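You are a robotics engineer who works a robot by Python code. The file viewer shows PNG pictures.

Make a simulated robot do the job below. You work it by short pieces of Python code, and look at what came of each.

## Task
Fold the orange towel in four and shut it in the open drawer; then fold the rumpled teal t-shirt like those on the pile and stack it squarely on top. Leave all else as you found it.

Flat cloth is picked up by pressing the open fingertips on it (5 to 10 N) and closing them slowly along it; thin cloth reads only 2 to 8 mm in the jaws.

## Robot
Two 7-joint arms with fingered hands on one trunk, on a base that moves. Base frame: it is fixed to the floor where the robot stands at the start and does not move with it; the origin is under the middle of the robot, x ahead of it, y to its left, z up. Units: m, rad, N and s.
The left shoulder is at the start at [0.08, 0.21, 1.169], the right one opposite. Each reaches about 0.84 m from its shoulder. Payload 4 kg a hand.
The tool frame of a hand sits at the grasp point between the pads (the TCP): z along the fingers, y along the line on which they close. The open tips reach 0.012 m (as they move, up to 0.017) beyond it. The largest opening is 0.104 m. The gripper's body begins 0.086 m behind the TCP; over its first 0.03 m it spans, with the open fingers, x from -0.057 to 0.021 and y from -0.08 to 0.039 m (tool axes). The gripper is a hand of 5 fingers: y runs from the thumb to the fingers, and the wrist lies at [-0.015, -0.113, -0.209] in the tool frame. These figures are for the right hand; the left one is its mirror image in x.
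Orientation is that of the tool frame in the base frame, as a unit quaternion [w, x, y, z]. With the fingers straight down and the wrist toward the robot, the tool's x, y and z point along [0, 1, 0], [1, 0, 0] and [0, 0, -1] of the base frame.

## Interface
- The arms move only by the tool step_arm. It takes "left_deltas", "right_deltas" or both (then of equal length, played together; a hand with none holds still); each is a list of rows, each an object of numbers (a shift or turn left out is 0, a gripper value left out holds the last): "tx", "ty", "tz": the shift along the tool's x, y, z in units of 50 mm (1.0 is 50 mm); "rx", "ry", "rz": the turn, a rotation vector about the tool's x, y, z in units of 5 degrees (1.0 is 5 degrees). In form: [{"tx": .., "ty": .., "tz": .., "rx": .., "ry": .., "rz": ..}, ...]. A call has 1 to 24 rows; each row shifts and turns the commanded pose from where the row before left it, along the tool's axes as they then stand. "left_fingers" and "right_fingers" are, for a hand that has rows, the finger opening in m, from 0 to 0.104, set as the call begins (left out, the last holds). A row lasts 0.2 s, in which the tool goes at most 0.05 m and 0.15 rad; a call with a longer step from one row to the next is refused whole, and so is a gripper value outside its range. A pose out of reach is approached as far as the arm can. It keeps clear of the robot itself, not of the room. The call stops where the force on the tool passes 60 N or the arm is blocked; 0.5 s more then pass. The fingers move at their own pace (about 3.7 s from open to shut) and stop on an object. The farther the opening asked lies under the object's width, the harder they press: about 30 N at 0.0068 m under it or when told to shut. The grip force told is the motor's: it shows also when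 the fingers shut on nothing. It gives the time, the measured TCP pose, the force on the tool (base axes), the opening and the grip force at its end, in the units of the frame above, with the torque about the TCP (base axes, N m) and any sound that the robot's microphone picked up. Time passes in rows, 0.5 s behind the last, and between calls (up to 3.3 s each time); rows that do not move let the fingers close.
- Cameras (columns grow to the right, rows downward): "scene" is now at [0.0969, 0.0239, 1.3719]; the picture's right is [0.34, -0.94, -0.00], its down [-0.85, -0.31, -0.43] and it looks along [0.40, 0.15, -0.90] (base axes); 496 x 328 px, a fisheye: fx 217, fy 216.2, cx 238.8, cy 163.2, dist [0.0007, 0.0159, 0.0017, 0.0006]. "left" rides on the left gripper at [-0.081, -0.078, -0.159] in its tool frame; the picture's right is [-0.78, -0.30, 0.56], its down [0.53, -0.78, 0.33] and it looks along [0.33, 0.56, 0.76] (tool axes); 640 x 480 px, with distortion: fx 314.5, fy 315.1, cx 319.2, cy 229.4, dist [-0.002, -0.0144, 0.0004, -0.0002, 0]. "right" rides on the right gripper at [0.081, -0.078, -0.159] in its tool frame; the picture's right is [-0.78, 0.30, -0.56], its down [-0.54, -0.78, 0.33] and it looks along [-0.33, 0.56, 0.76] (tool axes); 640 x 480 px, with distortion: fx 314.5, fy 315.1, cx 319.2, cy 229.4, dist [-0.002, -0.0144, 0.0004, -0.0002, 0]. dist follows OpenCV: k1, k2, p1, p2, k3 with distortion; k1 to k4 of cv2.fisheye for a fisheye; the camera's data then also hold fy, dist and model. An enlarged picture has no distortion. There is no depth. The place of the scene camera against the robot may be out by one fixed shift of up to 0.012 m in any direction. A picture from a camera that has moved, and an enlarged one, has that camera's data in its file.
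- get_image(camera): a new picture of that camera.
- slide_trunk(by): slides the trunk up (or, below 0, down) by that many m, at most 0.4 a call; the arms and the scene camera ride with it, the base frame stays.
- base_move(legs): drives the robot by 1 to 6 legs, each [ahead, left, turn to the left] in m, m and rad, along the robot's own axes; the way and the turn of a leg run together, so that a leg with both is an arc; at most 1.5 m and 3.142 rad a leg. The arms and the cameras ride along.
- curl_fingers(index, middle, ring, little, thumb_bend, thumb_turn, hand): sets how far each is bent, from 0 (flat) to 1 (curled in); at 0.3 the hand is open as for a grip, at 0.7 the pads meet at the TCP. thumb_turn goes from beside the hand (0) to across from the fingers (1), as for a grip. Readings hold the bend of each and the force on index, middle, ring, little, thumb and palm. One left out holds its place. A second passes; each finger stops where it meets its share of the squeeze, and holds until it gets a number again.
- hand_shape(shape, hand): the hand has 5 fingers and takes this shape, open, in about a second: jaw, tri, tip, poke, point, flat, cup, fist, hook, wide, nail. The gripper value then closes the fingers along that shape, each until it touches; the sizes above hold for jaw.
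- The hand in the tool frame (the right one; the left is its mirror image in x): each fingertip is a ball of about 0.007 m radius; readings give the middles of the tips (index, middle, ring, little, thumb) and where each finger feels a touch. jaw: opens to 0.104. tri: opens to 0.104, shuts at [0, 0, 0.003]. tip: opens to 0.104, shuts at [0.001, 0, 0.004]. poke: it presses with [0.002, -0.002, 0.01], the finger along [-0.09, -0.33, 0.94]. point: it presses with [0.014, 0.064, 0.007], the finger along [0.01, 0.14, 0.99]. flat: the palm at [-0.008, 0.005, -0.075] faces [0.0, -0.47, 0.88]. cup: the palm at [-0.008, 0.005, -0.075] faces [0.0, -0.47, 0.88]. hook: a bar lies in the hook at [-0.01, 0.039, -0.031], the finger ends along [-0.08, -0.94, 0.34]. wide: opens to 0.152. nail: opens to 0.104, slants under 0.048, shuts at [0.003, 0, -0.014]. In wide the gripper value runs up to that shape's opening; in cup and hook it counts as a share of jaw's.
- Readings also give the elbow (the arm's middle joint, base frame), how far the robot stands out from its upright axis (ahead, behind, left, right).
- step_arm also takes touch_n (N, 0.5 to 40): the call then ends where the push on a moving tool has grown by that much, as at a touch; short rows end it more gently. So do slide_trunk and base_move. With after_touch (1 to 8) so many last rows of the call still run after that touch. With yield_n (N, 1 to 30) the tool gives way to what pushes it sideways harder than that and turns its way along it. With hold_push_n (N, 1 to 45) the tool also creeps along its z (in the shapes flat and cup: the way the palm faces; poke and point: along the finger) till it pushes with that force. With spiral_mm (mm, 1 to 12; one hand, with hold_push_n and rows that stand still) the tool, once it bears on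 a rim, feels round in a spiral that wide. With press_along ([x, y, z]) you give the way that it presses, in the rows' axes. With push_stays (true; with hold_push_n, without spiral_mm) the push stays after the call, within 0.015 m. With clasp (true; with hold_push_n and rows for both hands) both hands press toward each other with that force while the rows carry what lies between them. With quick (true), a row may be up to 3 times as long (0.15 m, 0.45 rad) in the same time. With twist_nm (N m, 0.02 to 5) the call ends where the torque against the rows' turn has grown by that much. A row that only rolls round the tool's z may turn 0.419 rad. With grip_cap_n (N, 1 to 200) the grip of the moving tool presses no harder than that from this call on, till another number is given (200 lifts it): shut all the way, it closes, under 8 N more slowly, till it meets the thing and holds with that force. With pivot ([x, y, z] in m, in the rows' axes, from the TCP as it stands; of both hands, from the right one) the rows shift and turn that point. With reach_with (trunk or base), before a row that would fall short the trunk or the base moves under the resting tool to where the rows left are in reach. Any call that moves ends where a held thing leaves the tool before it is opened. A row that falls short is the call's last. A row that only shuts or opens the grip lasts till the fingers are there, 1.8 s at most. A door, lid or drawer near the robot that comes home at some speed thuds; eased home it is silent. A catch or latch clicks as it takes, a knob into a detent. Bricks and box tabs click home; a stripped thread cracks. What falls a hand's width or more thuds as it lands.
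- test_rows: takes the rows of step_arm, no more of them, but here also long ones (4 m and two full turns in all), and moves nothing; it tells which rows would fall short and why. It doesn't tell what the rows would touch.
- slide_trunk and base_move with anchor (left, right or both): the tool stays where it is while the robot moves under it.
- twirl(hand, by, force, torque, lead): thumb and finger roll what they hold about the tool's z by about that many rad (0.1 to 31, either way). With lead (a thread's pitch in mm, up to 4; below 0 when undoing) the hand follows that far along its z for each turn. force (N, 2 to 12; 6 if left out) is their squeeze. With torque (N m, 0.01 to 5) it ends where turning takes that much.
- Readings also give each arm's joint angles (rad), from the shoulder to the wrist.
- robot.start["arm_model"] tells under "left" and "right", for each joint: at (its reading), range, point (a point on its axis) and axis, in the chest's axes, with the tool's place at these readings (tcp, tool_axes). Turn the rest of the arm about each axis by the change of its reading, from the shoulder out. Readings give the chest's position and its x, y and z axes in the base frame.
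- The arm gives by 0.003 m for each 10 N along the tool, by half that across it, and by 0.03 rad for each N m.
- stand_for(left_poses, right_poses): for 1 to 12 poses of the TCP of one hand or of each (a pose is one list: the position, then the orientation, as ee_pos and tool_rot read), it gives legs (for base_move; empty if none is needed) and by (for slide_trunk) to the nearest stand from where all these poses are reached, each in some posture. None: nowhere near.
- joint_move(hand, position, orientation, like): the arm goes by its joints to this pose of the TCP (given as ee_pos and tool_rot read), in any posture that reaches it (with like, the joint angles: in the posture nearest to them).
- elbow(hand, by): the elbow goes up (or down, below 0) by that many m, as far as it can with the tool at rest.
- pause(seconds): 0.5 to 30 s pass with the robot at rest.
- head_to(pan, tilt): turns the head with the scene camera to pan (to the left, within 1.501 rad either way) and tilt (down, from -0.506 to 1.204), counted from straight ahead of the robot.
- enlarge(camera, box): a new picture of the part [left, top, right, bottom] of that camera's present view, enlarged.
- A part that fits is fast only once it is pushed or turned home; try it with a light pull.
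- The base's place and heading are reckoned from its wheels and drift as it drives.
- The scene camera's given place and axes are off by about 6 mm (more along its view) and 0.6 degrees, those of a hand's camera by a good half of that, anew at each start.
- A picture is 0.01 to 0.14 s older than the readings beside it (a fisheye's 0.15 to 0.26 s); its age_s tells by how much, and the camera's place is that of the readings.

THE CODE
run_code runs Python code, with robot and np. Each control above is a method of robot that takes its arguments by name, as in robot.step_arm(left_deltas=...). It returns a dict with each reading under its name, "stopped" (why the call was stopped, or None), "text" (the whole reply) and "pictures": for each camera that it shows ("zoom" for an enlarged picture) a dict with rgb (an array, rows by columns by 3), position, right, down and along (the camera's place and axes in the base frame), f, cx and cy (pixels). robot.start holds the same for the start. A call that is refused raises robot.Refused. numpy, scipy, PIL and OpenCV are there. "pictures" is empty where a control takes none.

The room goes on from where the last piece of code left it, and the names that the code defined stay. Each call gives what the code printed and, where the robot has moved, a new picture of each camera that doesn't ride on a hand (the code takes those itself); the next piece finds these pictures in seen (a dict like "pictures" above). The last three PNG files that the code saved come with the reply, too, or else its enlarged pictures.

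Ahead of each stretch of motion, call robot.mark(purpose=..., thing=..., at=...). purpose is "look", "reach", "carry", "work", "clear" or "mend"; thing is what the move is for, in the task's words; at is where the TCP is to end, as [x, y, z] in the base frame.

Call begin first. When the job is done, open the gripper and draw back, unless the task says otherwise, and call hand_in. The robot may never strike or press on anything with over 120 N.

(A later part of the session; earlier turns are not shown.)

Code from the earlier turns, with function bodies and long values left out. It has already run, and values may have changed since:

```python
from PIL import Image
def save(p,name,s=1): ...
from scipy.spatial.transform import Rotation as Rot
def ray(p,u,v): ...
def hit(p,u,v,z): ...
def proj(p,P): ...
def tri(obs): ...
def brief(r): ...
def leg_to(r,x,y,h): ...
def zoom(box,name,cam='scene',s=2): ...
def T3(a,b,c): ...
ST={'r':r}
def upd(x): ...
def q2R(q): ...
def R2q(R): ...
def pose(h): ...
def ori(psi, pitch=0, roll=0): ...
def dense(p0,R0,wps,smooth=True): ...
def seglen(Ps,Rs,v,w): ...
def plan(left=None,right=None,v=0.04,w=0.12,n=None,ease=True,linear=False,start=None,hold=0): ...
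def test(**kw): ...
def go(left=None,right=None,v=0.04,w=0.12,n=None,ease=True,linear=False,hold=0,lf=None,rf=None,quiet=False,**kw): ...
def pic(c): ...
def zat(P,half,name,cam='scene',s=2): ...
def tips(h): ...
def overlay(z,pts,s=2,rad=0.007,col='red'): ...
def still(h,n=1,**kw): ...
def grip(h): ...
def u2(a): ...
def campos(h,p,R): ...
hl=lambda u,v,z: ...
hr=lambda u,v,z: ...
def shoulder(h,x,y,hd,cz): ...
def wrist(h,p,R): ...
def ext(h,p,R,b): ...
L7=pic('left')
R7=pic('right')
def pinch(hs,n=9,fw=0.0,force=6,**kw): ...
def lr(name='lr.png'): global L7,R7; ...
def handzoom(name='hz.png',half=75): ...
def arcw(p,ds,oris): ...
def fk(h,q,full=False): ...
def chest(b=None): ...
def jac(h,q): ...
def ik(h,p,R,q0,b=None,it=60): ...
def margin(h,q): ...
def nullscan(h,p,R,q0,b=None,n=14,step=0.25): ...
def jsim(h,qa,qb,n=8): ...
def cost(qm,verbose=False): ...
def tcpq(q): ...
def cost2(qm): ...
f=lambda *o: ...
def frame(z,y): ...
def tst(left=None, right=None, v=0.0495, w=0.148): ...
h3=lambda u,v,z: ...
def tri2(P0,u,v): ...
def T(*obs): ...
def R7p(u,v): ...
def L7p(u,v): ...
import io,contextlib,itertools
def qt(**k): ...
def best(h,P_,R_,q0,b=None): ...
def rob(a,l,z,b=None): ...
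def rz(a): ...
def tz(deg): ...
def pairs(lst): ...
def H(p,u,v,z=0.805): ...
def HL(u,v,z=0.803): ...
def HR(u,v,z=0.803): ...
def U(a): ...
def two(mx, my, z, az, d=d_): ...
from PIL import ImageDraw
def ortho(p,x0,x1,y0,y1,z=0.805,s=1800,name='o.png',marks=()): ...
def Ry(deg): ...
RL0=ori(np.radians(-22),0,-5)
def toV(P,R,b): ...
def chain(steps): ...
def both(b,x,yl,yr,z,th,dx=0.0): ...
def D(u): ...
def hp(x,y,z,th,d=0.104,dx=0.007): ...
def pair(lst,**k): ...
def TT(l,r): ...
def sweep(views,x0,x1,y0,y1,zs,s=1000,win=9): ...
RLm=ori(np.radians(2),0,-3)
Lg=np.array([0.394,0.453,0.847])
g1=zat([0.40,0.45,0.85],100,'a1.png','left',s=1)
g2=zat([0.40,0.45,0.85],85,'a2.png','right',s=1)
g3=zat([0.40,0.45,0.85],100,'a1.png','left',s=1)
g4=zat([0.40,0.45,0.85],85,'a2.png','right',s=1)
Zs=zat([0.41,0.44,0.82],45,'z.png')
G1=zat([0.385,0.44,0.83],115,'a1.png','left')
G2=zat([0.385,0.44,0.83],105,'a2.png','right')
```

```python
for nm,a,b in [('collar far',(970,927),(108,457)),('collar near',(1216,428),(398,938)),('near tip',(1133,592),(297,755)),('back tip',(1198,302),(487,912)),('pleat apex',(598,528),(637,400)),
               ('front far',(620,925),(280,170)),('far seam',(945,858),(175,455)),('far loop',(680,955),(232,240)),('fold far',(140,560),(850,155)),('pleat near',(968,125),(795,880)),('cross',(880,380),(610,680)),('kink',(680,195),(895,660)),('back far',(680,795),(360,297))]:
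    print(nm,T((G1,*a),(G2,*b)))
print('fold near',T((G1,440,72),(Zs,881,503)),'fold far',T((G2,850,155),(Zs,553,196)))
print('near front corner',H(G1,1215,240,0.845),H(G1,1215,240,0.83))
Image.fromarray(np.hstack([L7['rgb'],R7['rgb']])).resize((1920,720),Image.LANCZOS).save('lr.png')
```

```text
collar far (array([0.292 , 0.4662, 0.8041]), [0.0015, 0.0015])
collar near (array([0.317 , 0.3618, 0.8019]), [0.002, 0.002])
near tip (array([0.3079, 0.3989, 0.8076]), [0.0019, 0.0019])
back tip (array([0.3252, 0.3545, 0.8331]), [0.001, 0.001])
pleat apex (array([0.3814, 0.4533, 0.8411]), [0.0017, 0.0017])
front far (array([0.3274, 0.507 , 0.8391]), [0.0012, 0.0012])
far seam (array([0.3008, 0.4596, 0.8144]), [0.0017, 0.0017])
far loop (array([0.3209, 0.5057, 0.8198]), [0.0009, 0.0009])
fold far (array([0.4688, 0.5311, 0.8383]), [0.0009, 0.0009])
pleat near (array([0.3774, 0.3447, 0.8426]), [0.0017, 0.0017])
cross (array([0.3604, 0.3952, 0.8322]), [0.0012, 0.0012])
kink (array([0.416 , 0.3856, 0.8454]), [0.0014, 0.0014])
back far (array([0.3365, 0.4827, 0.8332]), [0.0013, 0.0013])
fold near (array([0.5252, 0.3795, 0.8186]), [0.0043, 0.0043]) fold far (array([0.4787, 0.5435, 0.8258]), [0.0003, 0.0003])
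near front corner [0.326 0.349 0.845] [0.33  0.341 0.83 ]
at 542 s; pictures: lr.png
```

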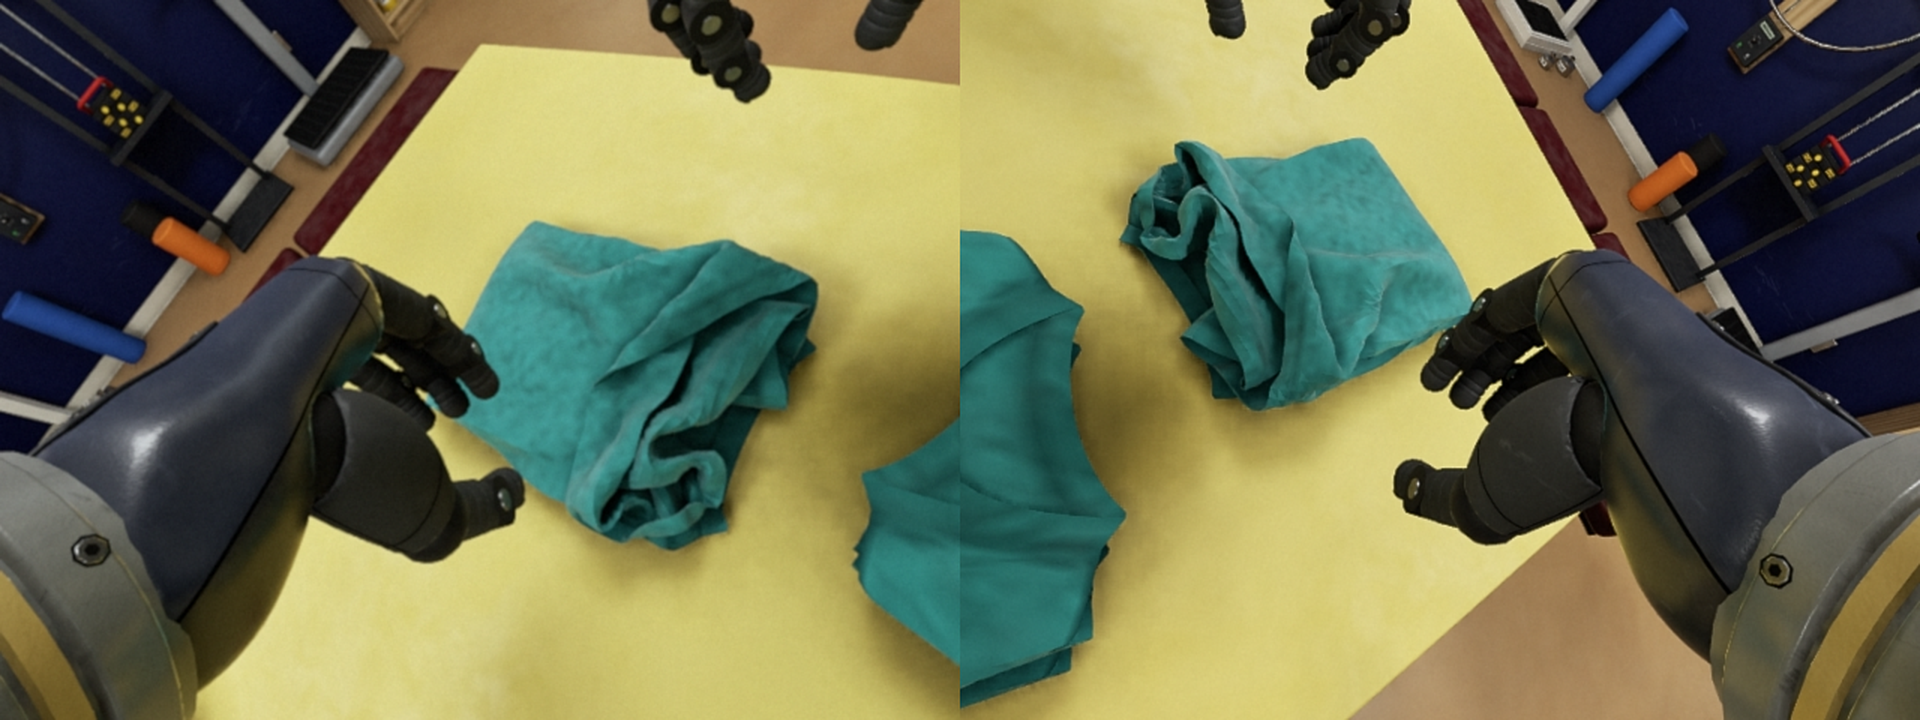

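```python
def Rz(deg): return Rot.from_euler('z',deg,degrees=True).as_matrix()
HL0=ori(np.radians(-20),0,-4); HR0=ori(np.radians(40),0,4)   # in the packet's frame
def pk(x,y,z,az,th,d=0.118,HL_=None,HR_=None):
    HL_=HL0 if HL_ is None else HL_; HR_=HR0 if HR_ is None else HR_
    n=Rz(az)@np.array([0,1.,0]); m=np.array([x,y,z])
    return m+n*d/2,Rz(az)@Ry(th)@HL_,m-n*d/2,Rz(az)@Ry(th)@HR_
def chain2(steps):
    L=[toV(s[1],s[2],s[0]) for s in steps]; R=[toV(s[3],s[4],s[0]) for s in steps]
    f_=io.StringIO()
    with contextlib.redirect_stdout(f_): ok=tst(left=L,right=R)
    return ok,f_.getvalue()
def seq(bp,bq,thend,**k):
    S=[(bp,)+pk(0.338,0.423,0.87,13.6,15,**k),(bp,)+pk(0.338,0.423,0.815,13.6,15,**k),(bp,)+pk(0.35,0.426,0.88,13,-10,**k),(bp,)+pk(0.375,0.43,0.95,11,-35,**k),(bp,)+pk(0.39,0.43,1.01,8,-55,**k),
       (bq,)+pk(0.24,0.39,1.07,0,-55,**k),(bq,)+pk(0.055,0.372,1.05,-4,-55,**k),(bq,)+pk(0.12,0.367,1.0,-4,-65,**k),(bq,)+pk(0.18,0.363,0.95,-4,(thend-65)/2,**k),(bq,)+pk(0.212,0.361,0.905,-4,thend,**k),(bq,)+pk(0.26,0.358,0.92,-4,thend,**k)]
    return S
bc=(0.195,-0.0157,0.704,1.30)
import time
t0=time.time()
for bq in [(0.195,-0.016,0.704,1.38),(0.25,-0.01,1.0,1.38),(0.32,-0.005,1.3,1.38),(0.40,0,1.57,1.38),(0.30,0,1.57,1.38),(0.5,0,1.9,1.38)]:
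    S=seq(bc,bq,-90); ok,s=chain2(S)
    print(bq,ok,[(ext('left',q[1],q[2],q[0]),ext('right',q[3],q[4],q[0])) for q in (S[4],S[6],S[9])]); print('   ',s[:420].replace('\n',' | '))
print(time.time()-t0)
```

```text
(0.195, -0.016, 0.704, 1.38) True [(0.531, 0.459), (0.326, 0.427), (0.56, 0.516)]
    every row is in reach | 
(0.25, -0.01, 1.0, 1.38) True [(0.531, 0.459), (0.349, 0.426), (0.575, 0.481)]
    every row is in reach | 
(0.32, -0.005, 1.3, 1.38) True [(0.531, 0.459), (0.385, 0.444), (0.586, 0.464)]
    every row is in reach | 
(0.4, 0, 1.57, 1.38) False [(0.531, 0.459), (0.429, 0.479), (0.594, 0.468)]
    left hand would fall short: row 11 (row 11: joint 4 at its end (1 is at the shoulder); short by 0.017 m and 0.0 rad; the last pose is in reach with the trunk moved by -0.1 m; with reach_with the robot looks for a place from which the rows are in reach) | 
(0.3, 0, 1.57, 1.38) False [(0.531, 0.459), (0.438, 0.391), (0.64, 0.435)]
    left hand would fall short: row 10, 11 (row 10: joint 4 at its end (1 is at the shoulder); short by 0.03 m and 0.122 rad; the last pose is in reach with the trunk moved by -0.15 m; with reach_with the robot looks for a place from which the rows are in reach) | 
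(0.5, 0, 1.9, 1.38) False [(0.531, 0.459), (0.508, 0.525), (0.617, 0.488)]
    left hand would fall short: row 10, 11 (row 10: joint 4 at its end (1 is at the shoulder); short by 0.017 m and 0.07 rad; the last pose is in reach with the trunk moved by -0.15 m; with reach_with the robot looks for a place from which the rows are in reach) | right hand would fall short: row 10, 11 (row 10: joint 1, 7 at its end (1 is at the shoulder); short by 0.041 m and 0.157 rad; another posture of the arm reaches
4.2775678634643555
at 542 s; pictures: scene
```

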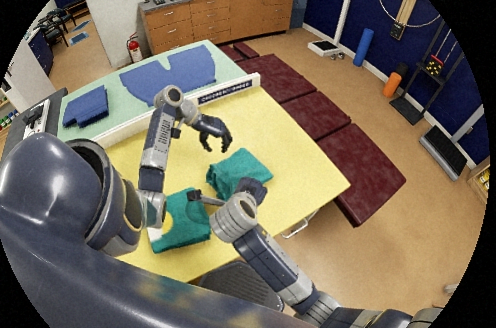

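```python
P1=zat([0.16,0.365,0.84],50,'a1.png')
P2=zat([0.235,0.36,0.84],125,'a2.png','right')
P3=zat([0.25,0.39,0.84],110,'a3.png','left')
```

```text
at 542 s; pictures: a1.png, a2.png, a3.png
```

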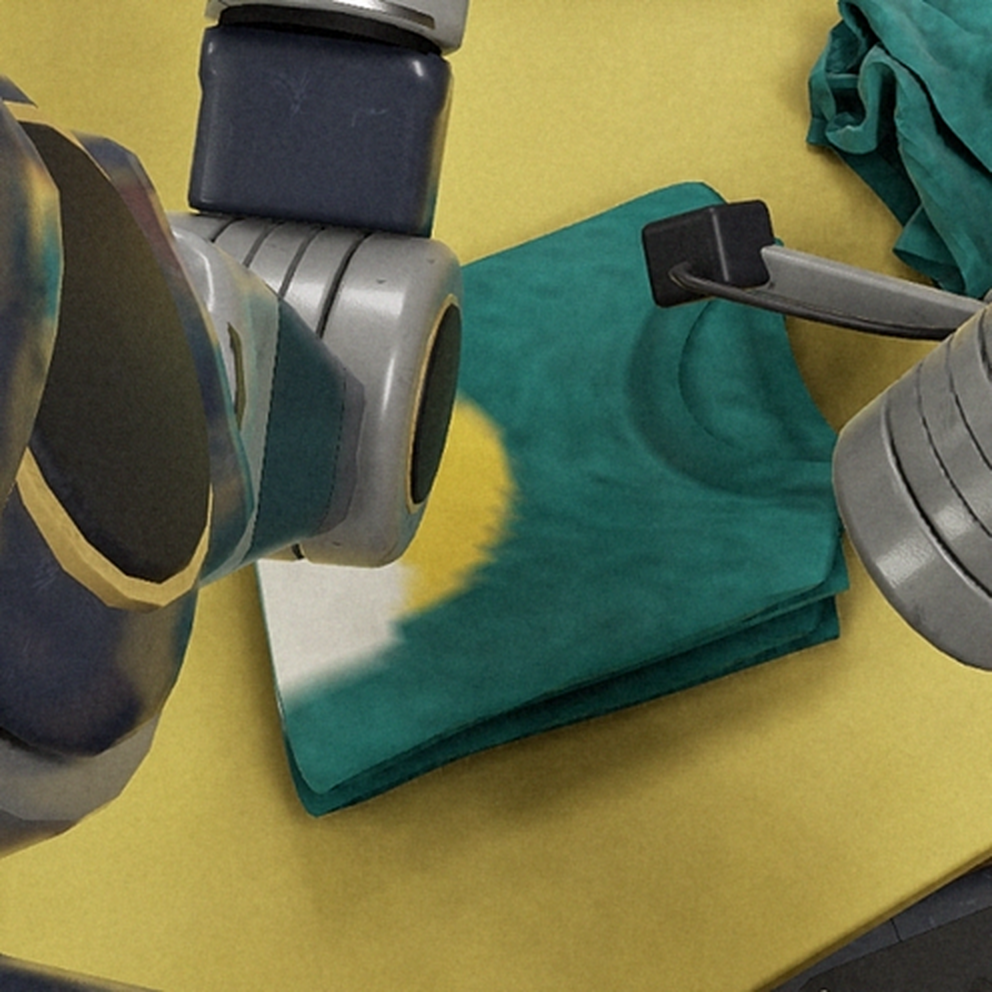

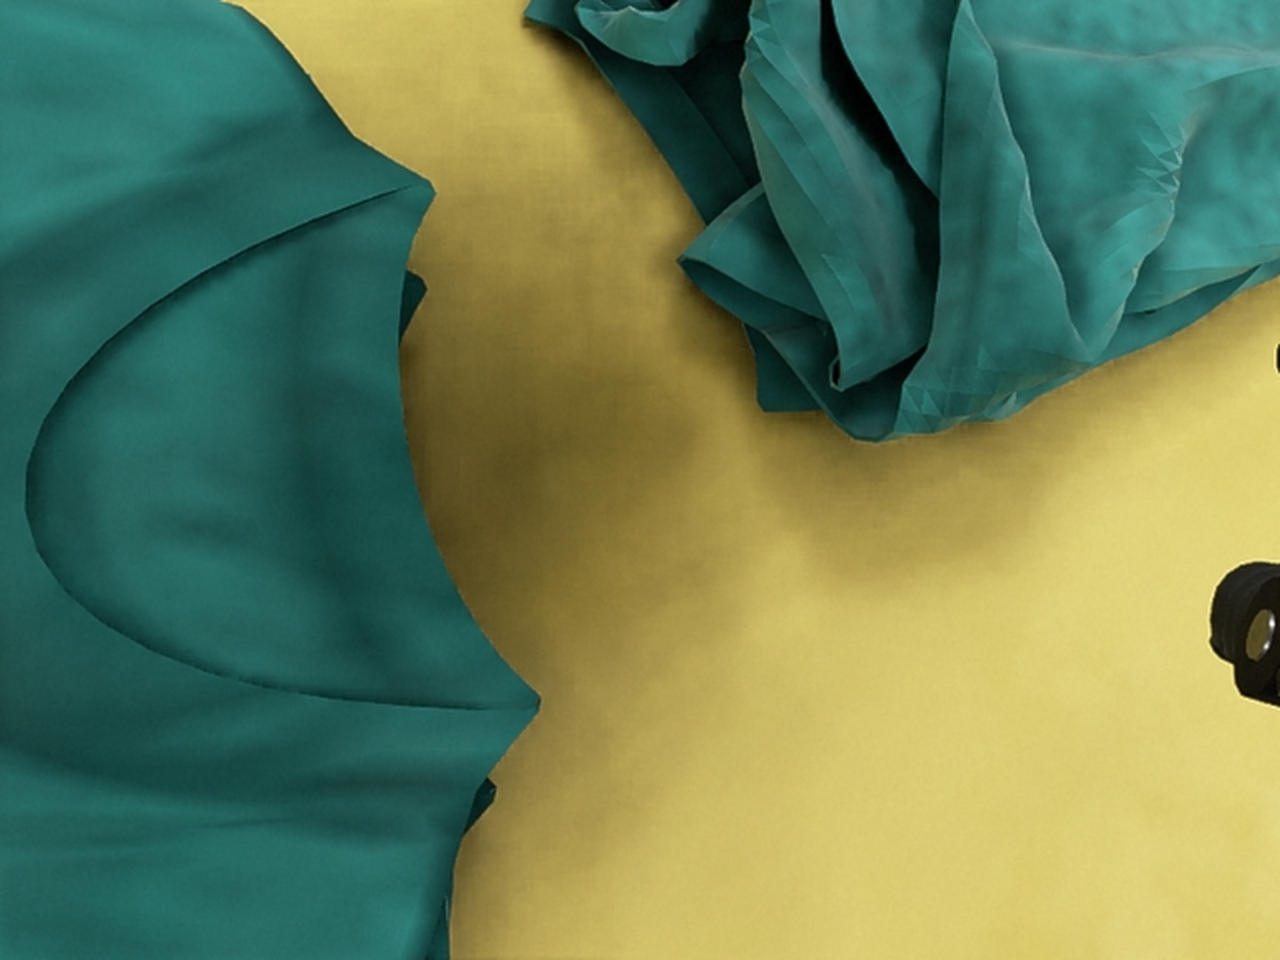

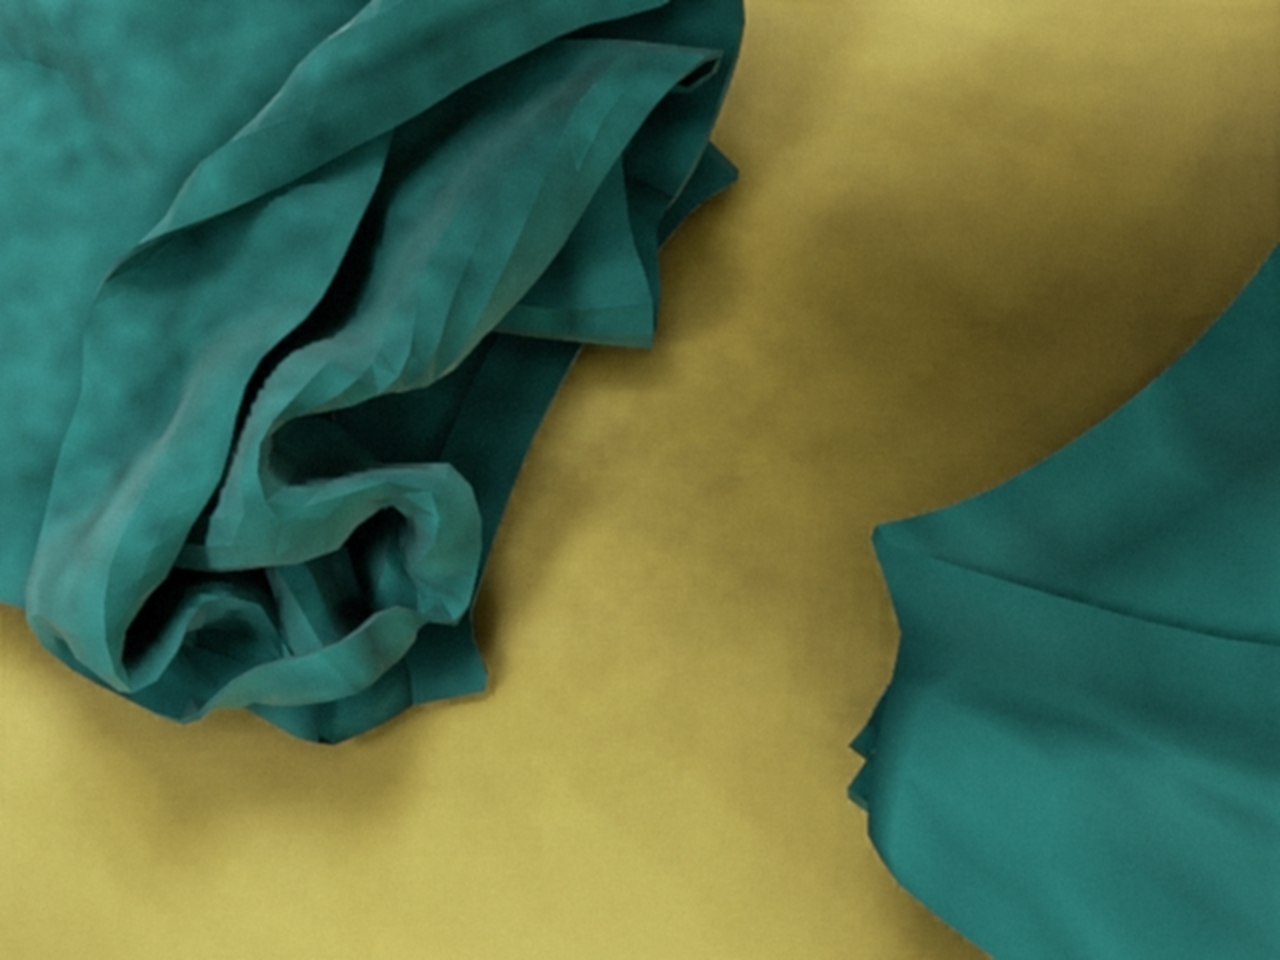

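```python
print('far collar tip',T((P2,433,188),(P3,874,530)))
print('far corner',T((P2,245,8),(P3,875,850)), T((P1,700,184),(P2,245,8)))
print('neck bottom',T((P1,680,375),(P2,28,490)))
print('near collar tip',H(P2,540,703,0.857), 'far',H(P2,433,188,0.857))
for nm,uv,z in [('near-left top',(312,790),0.845),('near-left low',(315,815),0.812),('near-right top',(825,582),0.86),('near-right hem',(848,590),0.838),('near-right low',(838,637),0.805),('far-right',(700,184),0.862),('far edge',(465,265),0.862),('left edge',(257,565),0.848),('collar far mine',(808,142),0.804)]:
    print(nm,H(P1,*uv,z))
print('far shoulder mine',H(P3,335,742,0.812),H(P3,410,705,0.806),H(P3,185,722,0.82),'near hem corner',H(P2,875,440,0.825),T((P2,875,440),(P3,745,15)))
```

```text
far collar tip (array([0.266 , 0.4108, 0.8312]), [0.0016, 0.0016])
far corner (array([0.2439, 0.4486, 0.8353]), [0.0026, 0.0026]) (array([0.2435, 0.4635, 0.8122]), [0.0027, 0.0027])
neck bottom (array([0.2125, 0.36  , 0.8608]), [0.0032, 0.0032])
near collar tip [0.263 0.31  0.857] far [0.266 0.398 0.857]
near-left top [0.048 0.277 0.845]
near-left low [0.037 0.278 0.812]
near-right top [0.235 0.267 0.86 ]
near-right hem [0.241 0.267 0.838]
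near-right low [0.231 0.261 0.805]
far-right [0.242 0.436 0.862]
far edge [0.146 0.44  0.862]
left edge [0.045 0.361 0.848]
collar far mine [0.291 0.468 0.804]
far shoulder mine [0.301 0.491 0.812] [0.297 0.477 0.806] [0.32  0.507 0.82 ] near hem corner [0.333 0.344 0.825] (array([0.3296, 0.3432, 0.827 ]), [0.0031, 0.0031])
at 542 s; pictures: none, as the robot has not moved
```

```python
im=Image.open('a2.png').convert('RGB'); d=ImageDraw.Draw(im)
for uv in [(1278,645),(1100,607),(1278,245),(1100,420)]:
    for z in np.arange(0.82,0.871,0.01):
        P=hit(P3,uv[0]/2,uv[1]/2,z); q=proj(P2,P)[0]*2
        d.ellipse([q[0]-3,q[1]-3,q[0]+3,q[1]+3],fill='red'); d.text((q[0]+5,q[1]-5),f'{z:.2f}',fill='yellow')
im.crop((0,50,640,700)).resize((1280,1300)).save('a1.png')
```

```text
at 542 s; pictures: a1.png
```

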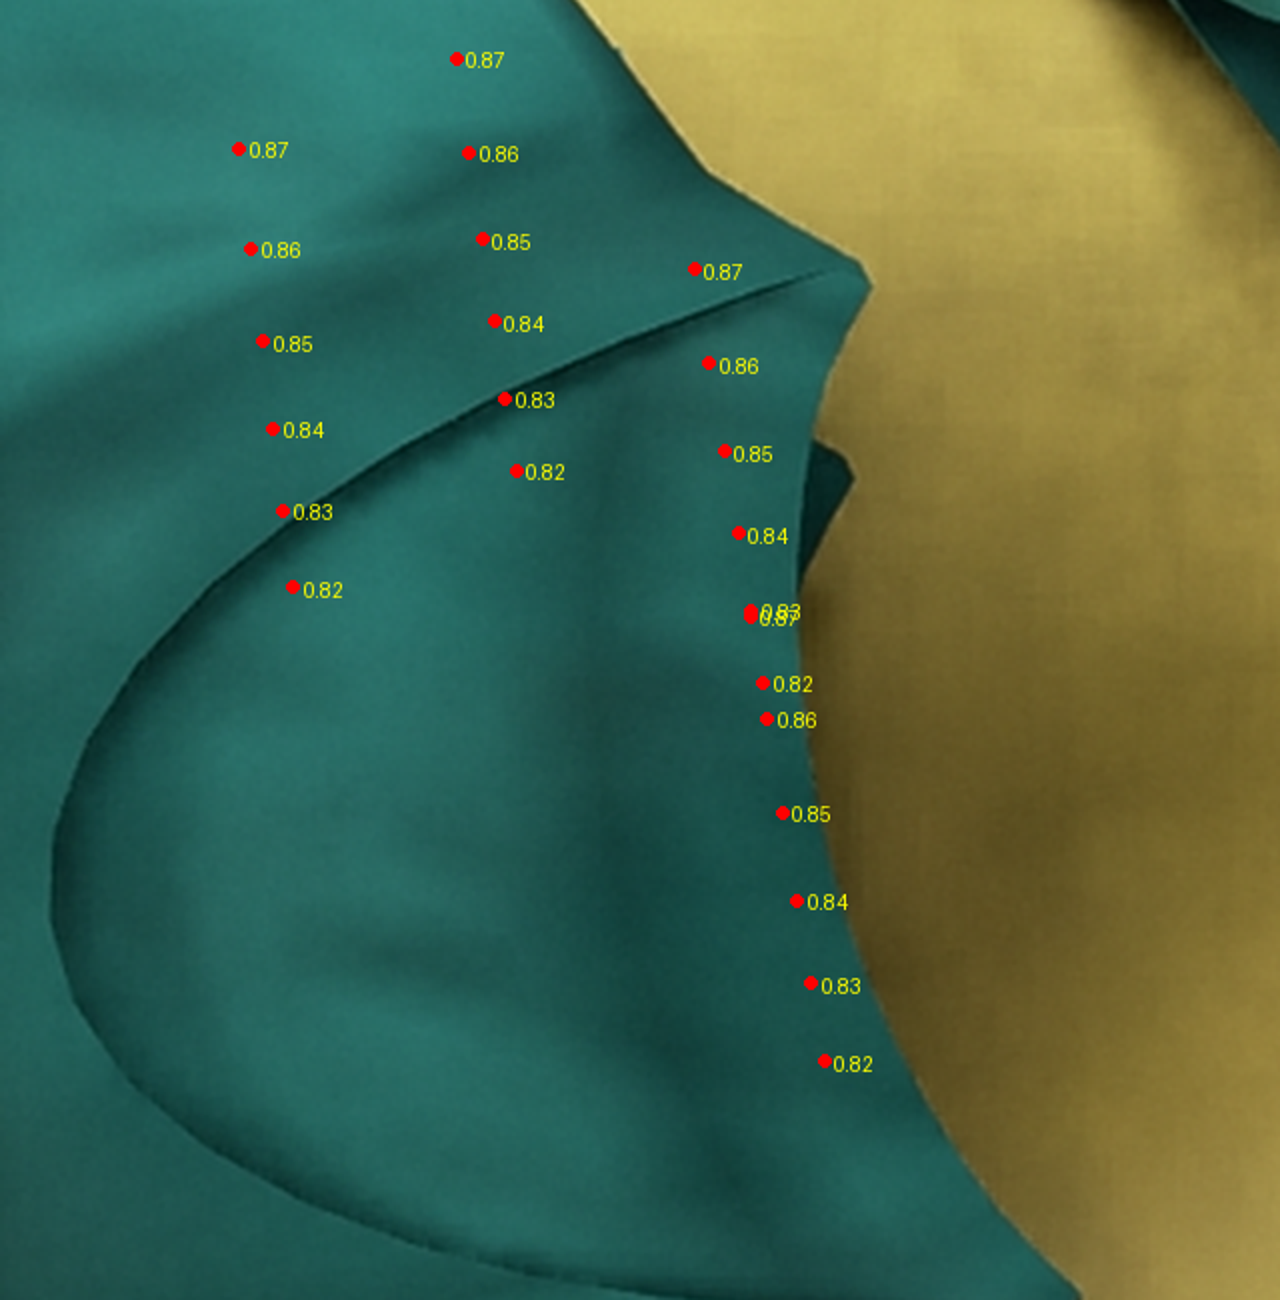

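```python
O=np.array([0.3045,0.414,0]); az0=13.6; uu=Rz(az0)@np.array([1.,0,0]); vv=Rz(az0)@np.array([0,1.,0])
m=O+0.028*uu+0.0015*vv; print(m)
def PK(lst,**k):
    w=[pk(*a,**k) for a in lst]; return dict(left=[(a[0],a[1]) for a in w],right=[(a[2],a[3]) for a in w])
bq=(0.195,-0.0157,0.704,1.38)
for thend in (-90,-100):
    S=[(bc,)+pk(m[0],m[1],0.87,az0,6,d=0.125),(bc,)+pk(m[0],m[1],0.815,az0,6,d=0.125),(bc,)+pk(0.345,0.425,0.88,13,-15,d=0.125),(bc,)+pk(0.37,0.43,0.95,11,-40,d=0.125),(bc,)+pk(0.385,0.43,1.0,8,-60,d=0.125),
       (bq,)+pk(0.24,0.39,1.07,2,-60,d=0.125),(bq,)+pk(0.055,0.368,1.04,-1.5,-60,d=0.125),(bq,)+pk(0.12,0.366,0.99,-1.5,-70,d=0.125),(bq,)+pk(0.18,0.365,0.94,-1.5,(thend-70)/2,d=0.125),(bq,)+pk(0.215,0.364,0.895,-1.5,thend,d=0.125),(bq,)+pk(0.26,0.364,0.91,-1.5,thend,d=0.125)]
    print(thend,chain2(S))
K=PK([(m[0]+0.004,m[1],0.90,az0,5),(m[0],m[1],0.868,az0,6)],d=0.125)
t=test(**K,v=0.025)
if 'every row is in reach' in t['text']:
    robot.mark(purpose='reach',thing='teal t-shirt (shoulder corners of the folded packet)',at=[round(m[0],3),round(m[1],3),0.815])
    go(**K,v=0.025,lf=0.04,rf=0.044)
    lr(); print(tips('left').round(3),tips('right').round(3))
```

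```text
[0.33136219 0.42204192 0.        ]
-90 (True, 'every row is in reach\n')
-100 (False, 'left hand would fall short: row 10, 11 (row 10: joint 4 at its end (1 is at the shoulder); short by 0.005 m and 0.017 rad; the last pose is in reach with the trunk moved by -0.15 m; with reach_with the robot looks for a place from which the rows are in reach)\n')
6 rows: every row is in reach
left fingertips at the last pose, as now bent (base frame): [[0.337, 0.474, 0.866], [0.339, 0.491, 0.866], [0.342, 0.508, 0.869], [0.343, 0.522, 0.881], [0.293, 0.485, 0.863]]
right fingertips at the last pose, as now bent (base frame): [[0.354, 0.382, 0.866], [0.368, 0.373, 0.866], [0.381, 0.362, 0.87], [0.394, 0.355, 0.882], [0.332, 0.343, 0.863]]
{'t': 543.5, 'stopped': None, 'left_ee_pos': [0.3159, 0.4823, 0.8672], 'left_ft_force': [-1.9, -2.0, -0.1], 'left_opening': 0.0386, 'right_ee_pos': [0.3455, 0.3602, 0.8672], 'right_ft_force': [-3.8, -1.1, 0.6], 'right_opening': 0.0412, 'robot x, y, heading': [0.1951, -0.0157, 0.704]}
  > left joints allow a turn about the tool's z of: [2.618, -1.745]
  > right joints allow a turn about the tool's z of: [1.745, -2.967]
left err [-0.0008 -0.0005 -0.0008] roterr 0.5 rows 6
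right err [-0.0006 -0.0011 -0.0008] roterr 0.5 rows 6
[[0.343 0.473 0.866]
 [0.344 0.489 0.865]
 [0.347 0.507 0.869]
 [0.35  0.522 0.881]
 [0.29  0.485 0.861]] [[0.359 0.387 0.866]
 [0.371 0.376 0.865]
 [0.385 0.368 0.87 ]
 [0.398 0.36  0.88 ]
 [0.329 0.335 0.862]]
at 543 s; pictures: scene, lr.png
```

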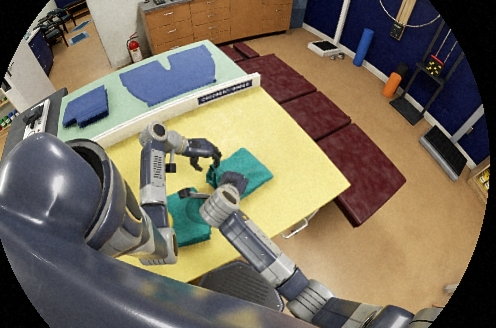

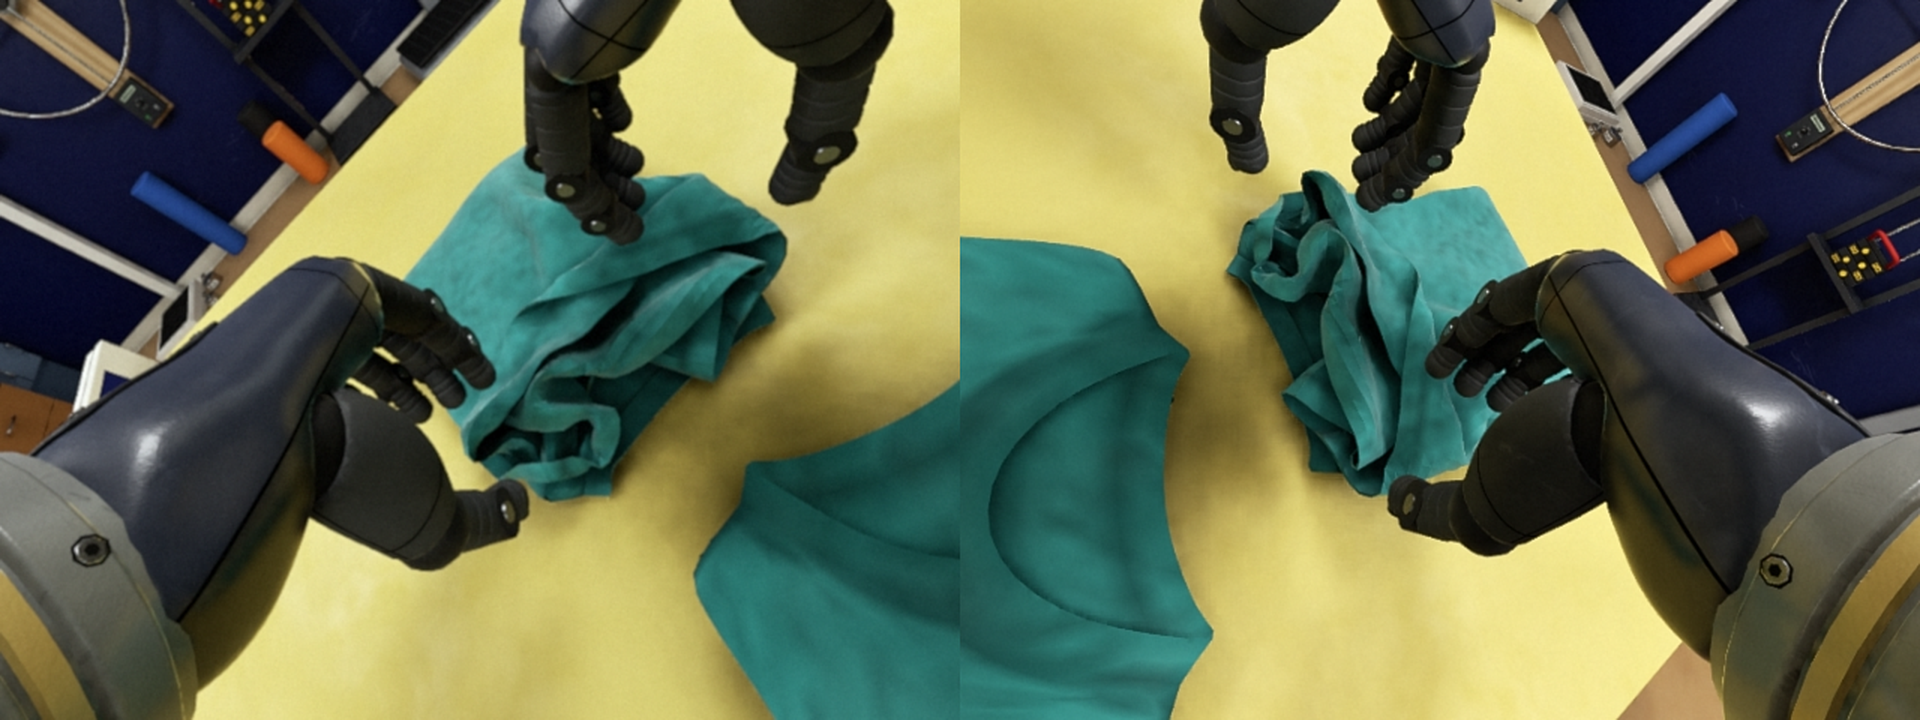

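```python
ims=[]
for cam,h in (('right','left'),('left','right'),('left','left'),('right','right')):
    c=pose(h)[0].copy(); c[2]=0.825
    z=zat(c,60,'a1.png',cam,s=1); im=Image.fromarray(z['rgb']); d=ImageDraw.Draw(im)
    for i,tp in enumerate(tips(h)):
        if i==3: continue
        pts=[tuple(proj(z,[tp[0],tp[1],zz])[0]) for zz in (0.803,0.82,0.84)]
        d.line(pts,fill='red',width=1)
        for q,cl in zip(pts,('red','orange','white')): d.ellipse([q[0]-3,q[1]-3,q[0]+3,q[1]+3],fill=cl)
    ims.append(np.array(im))
Image.fromarray(np.vstack([np.hstack(ims[:2]),np.hstack(ims[2:])])).resize((1600,1200),Image.LANCZOS).save('a3.png')
```

```text
at 543 s; pictures: a1.png, a3.png
```

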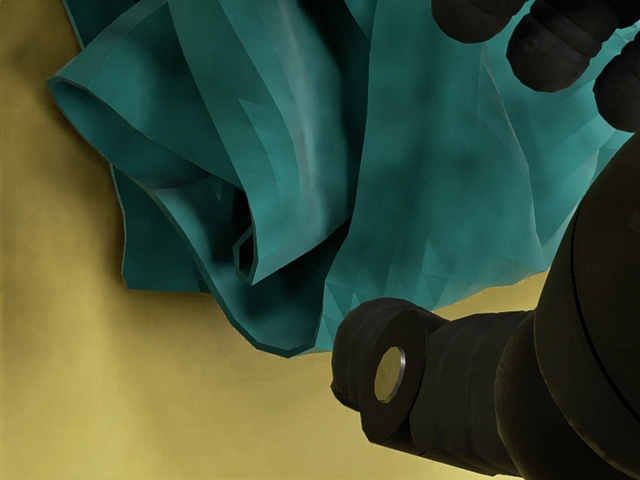

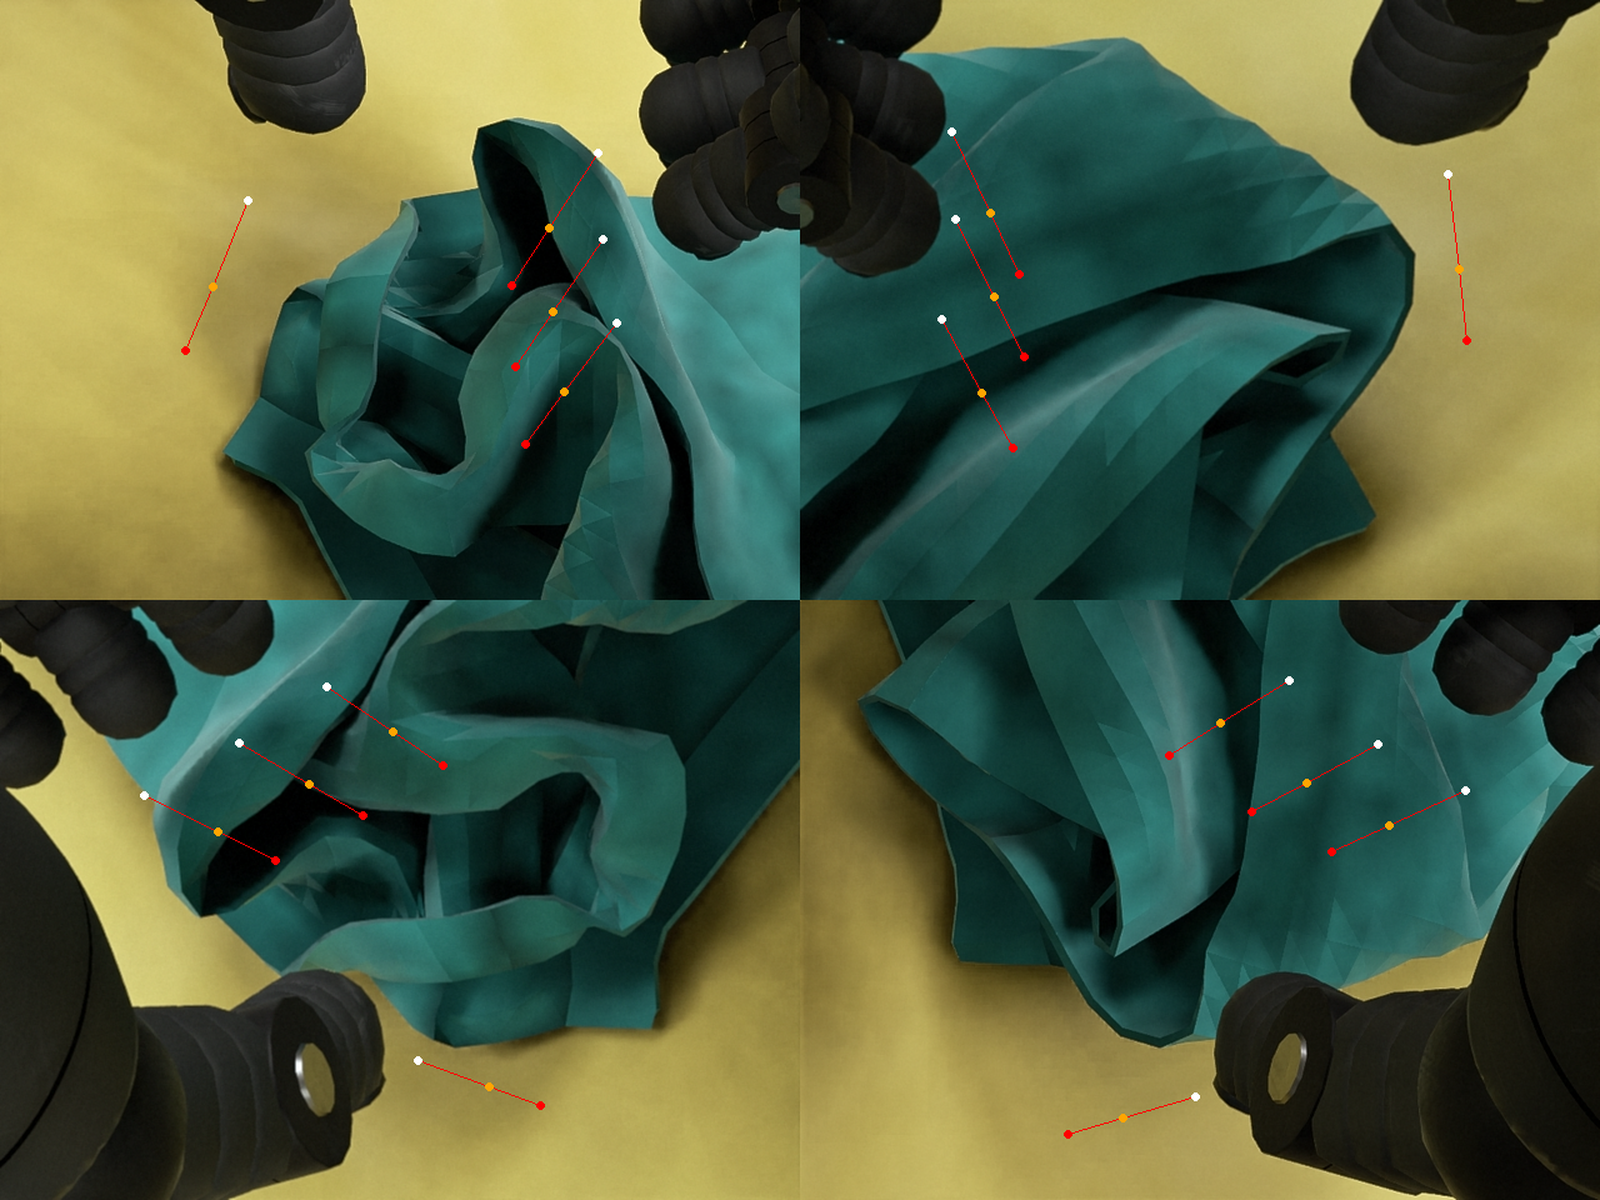

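```python
_,RLp,_,RRp=pk(0,0,0,az0,6)
Lg=np.array([0.3198,0.482,0.812]); Rg=np.array([0.3495,0.366,0.812])
go(left=[(Lg+[0,0,0.04],RLp),(Lg+[0,0,0.012],RLp)],right=[(Rg+[0,0,0.04],RRp),(Rg+[0,0,0.012],RRp)],v=0.012,ease=False,lf=0.046,rf=0.05,quiet=True)
go(left=[(Lg,RLp)],right=[(Rg,RRp)],v=0.006,ease=False,touch_n=5,quiet=True)
still(['left','right'],3,hold_push_n=7)
lr(); print(tips('left').round(3),tips('right').round(3))
```

```text
{'t': 547.5, 'stopped': None, 'left_ee_pos': [0.3205, 0.4819, 0.8159], 'left_ft_force': [-0.9, 0.7, 5.9], 'left_opening': 0.046, 'right_ee_pos': [0.3503, 0.3671, 0.8189], 'right_ft_force': [-0.3, -1.0, 6.0], 'right_opening': 0.0499, 'robot x, y, heading': [0.1951, -0.0157, 0.704]}
  > left joints allow a turn about the tool's z of: [2.269, -1.571]
  > right joints allow a turn about the tool's z of: [1.222, -2.618]
[[0.35  0.473 0.816]
 [0.351 0.489 0.814]
 [0.353 0.506 0.818]
 [0.357 0.521 0.83 ]
 [0.29  0.486 0.81 ]] [[0.364 0.397 0.818]
 [0.378 0.386 0.818]
 [0.391 0.376 0.822]
 [0.403 0.369 0.834]
 [0.331 0.341 0.813]]
at 547 s; pictures: scene, lr.png
```

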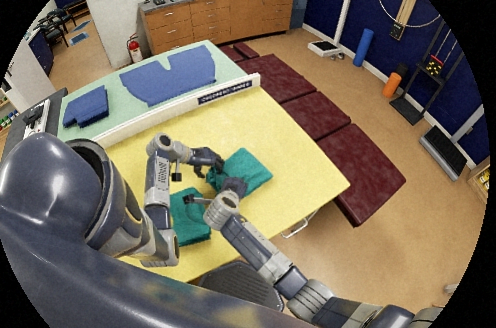

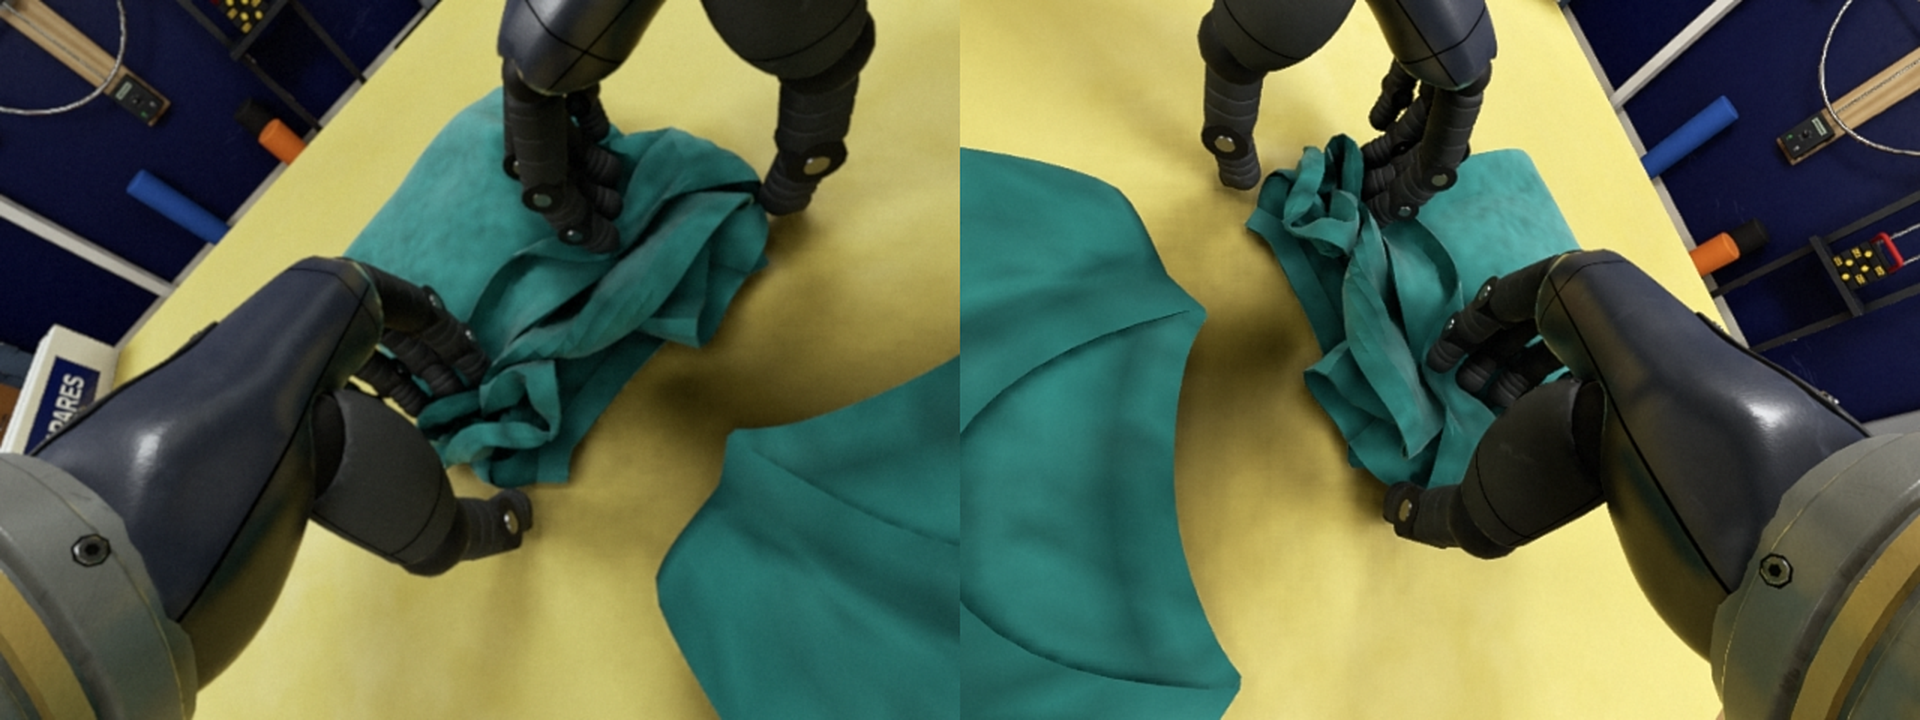

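```python
print(ST['r']['left_finger forces'],ST['r']['right_finger forces'])
print([l for l in ST['r']['text'].split('\n') if 'touch' in l or 'torque' in l])
a,b=handzoom('hz0.png',half=85)
```

```text
[0.0, 0.0, 0.0, 0.0, 0.0, 0.0] [0.1, 0.0, 0.0, 0.0, 0.1, 0.0]
['left_wrist_torque: [-0.08, -0.12, 0.01]', 'right_wrist_torque: [0.08, -0.18, 0.01]']
at 547 s; pictures: hz0.png
```

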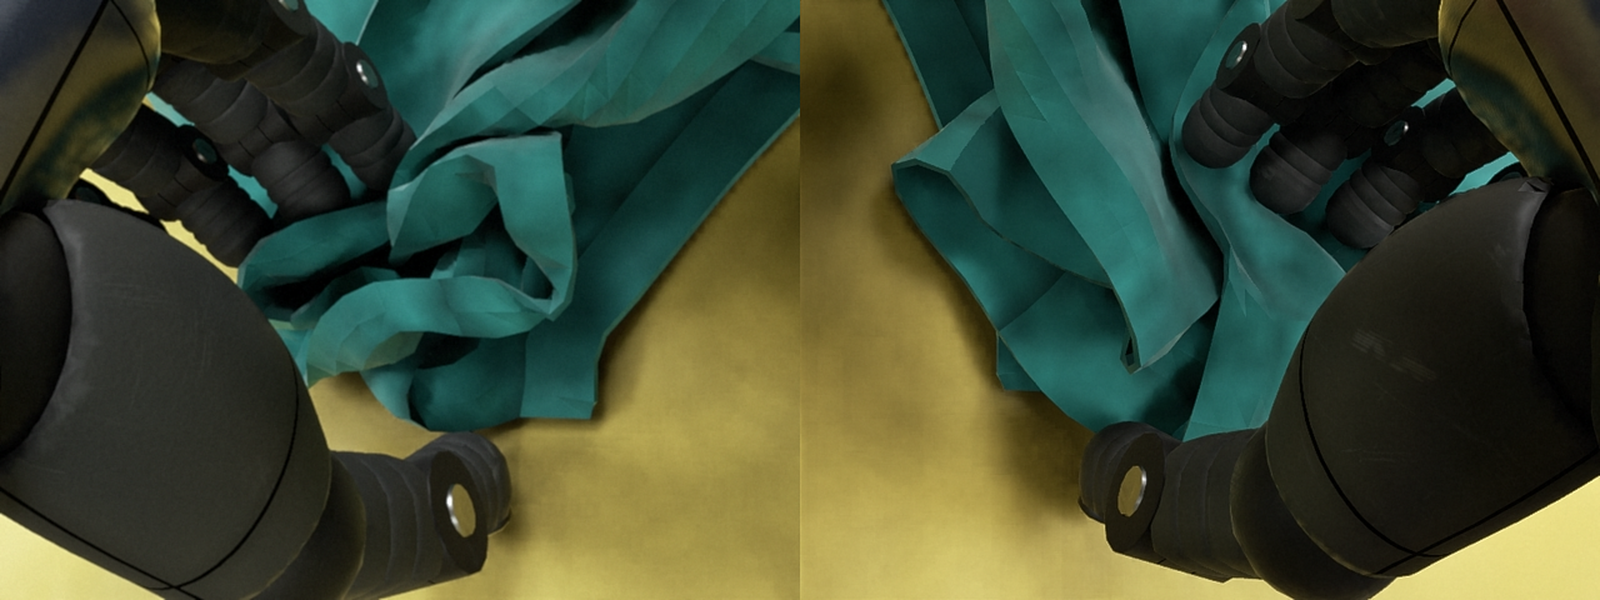

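```python
x=upd(robot.step_arm(right_deltas=[dict(rx=-0.6,tz=0.03),dict(tx=0.)],left_deltas=[dict(tx=0.),dict(tx=0.)],hold_push_n=8)); brief(x); print(tips('right').round(3))
still(['left','right'],1,left_fingers=0,right_fingers=0,hold_push_n=8)
lr(); a,b=handzoom('hz0.png',half=85); print(tips('left').round(3),tips('right').round(3))
```

```text
{'t': 548.4, 'stopped': None, 'left_ee_pos': [0.3208, 0.482, 0.8156], 'left_ft_force': [-1.9, 0.4, 7.4], 'left_opening': 0.0462, 'right_ee_pos': [0.35, 0.3671, 0.8174], 'right_ft_force': [0.8, -2.9, 6.3], 'right_opening': 0.0508, 'robot x, y, heading': [0.1951, -0.0157, 0.704]}
  > left joints allow a turn about the tool's z of: [2.269, -1.571]
  > right joints allow a turn about the tool's z of: [1.047, -2.618]
[[0.364 0.397 0.819]
 [0.377 0.386 0.819]
 [0.391 0.376 0.822]
 [0.403 0.368 0.834]
 [0.331 0.341 0.81 ]]
{'t': 552.0, 'stopped': None, 'left_ee_pos': [0.3215, 0.4817, 0.8176], 'left_ft_force': [0.1, 0.9, 8.4], 'left_opening': 0.0041, 'right_ee_pos': [0.3489, 0.368, 0.8176], 'right_ft_force': [0.0, 0.0, 6.3], 'right_opening': 0.0044, 'robot x, y, heading': [0.1951, -0.0156, 0.704]}
  > left joints allow a turn about the tool's z of: [2.269, -1.571]
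  > right joints allow a turn about the tool's z of: [1.047, -2.618]
[[0.339 0.472 0.815]
 [0.339 0.491 0.815]
 [0.334 0.507 0.818]
 [0.337 0.523 0.829]
 [0.323 0.479 0.816]] [[0.352 0.382 0.814]
 [0.369 0.378 0.818]
 [0.378 0.359 0.819]
 [0.39  0.351 0.831]
 [0.351 0.366 0.817]]
at 552 s; pictures: scene, lr.png, hz0.png
```

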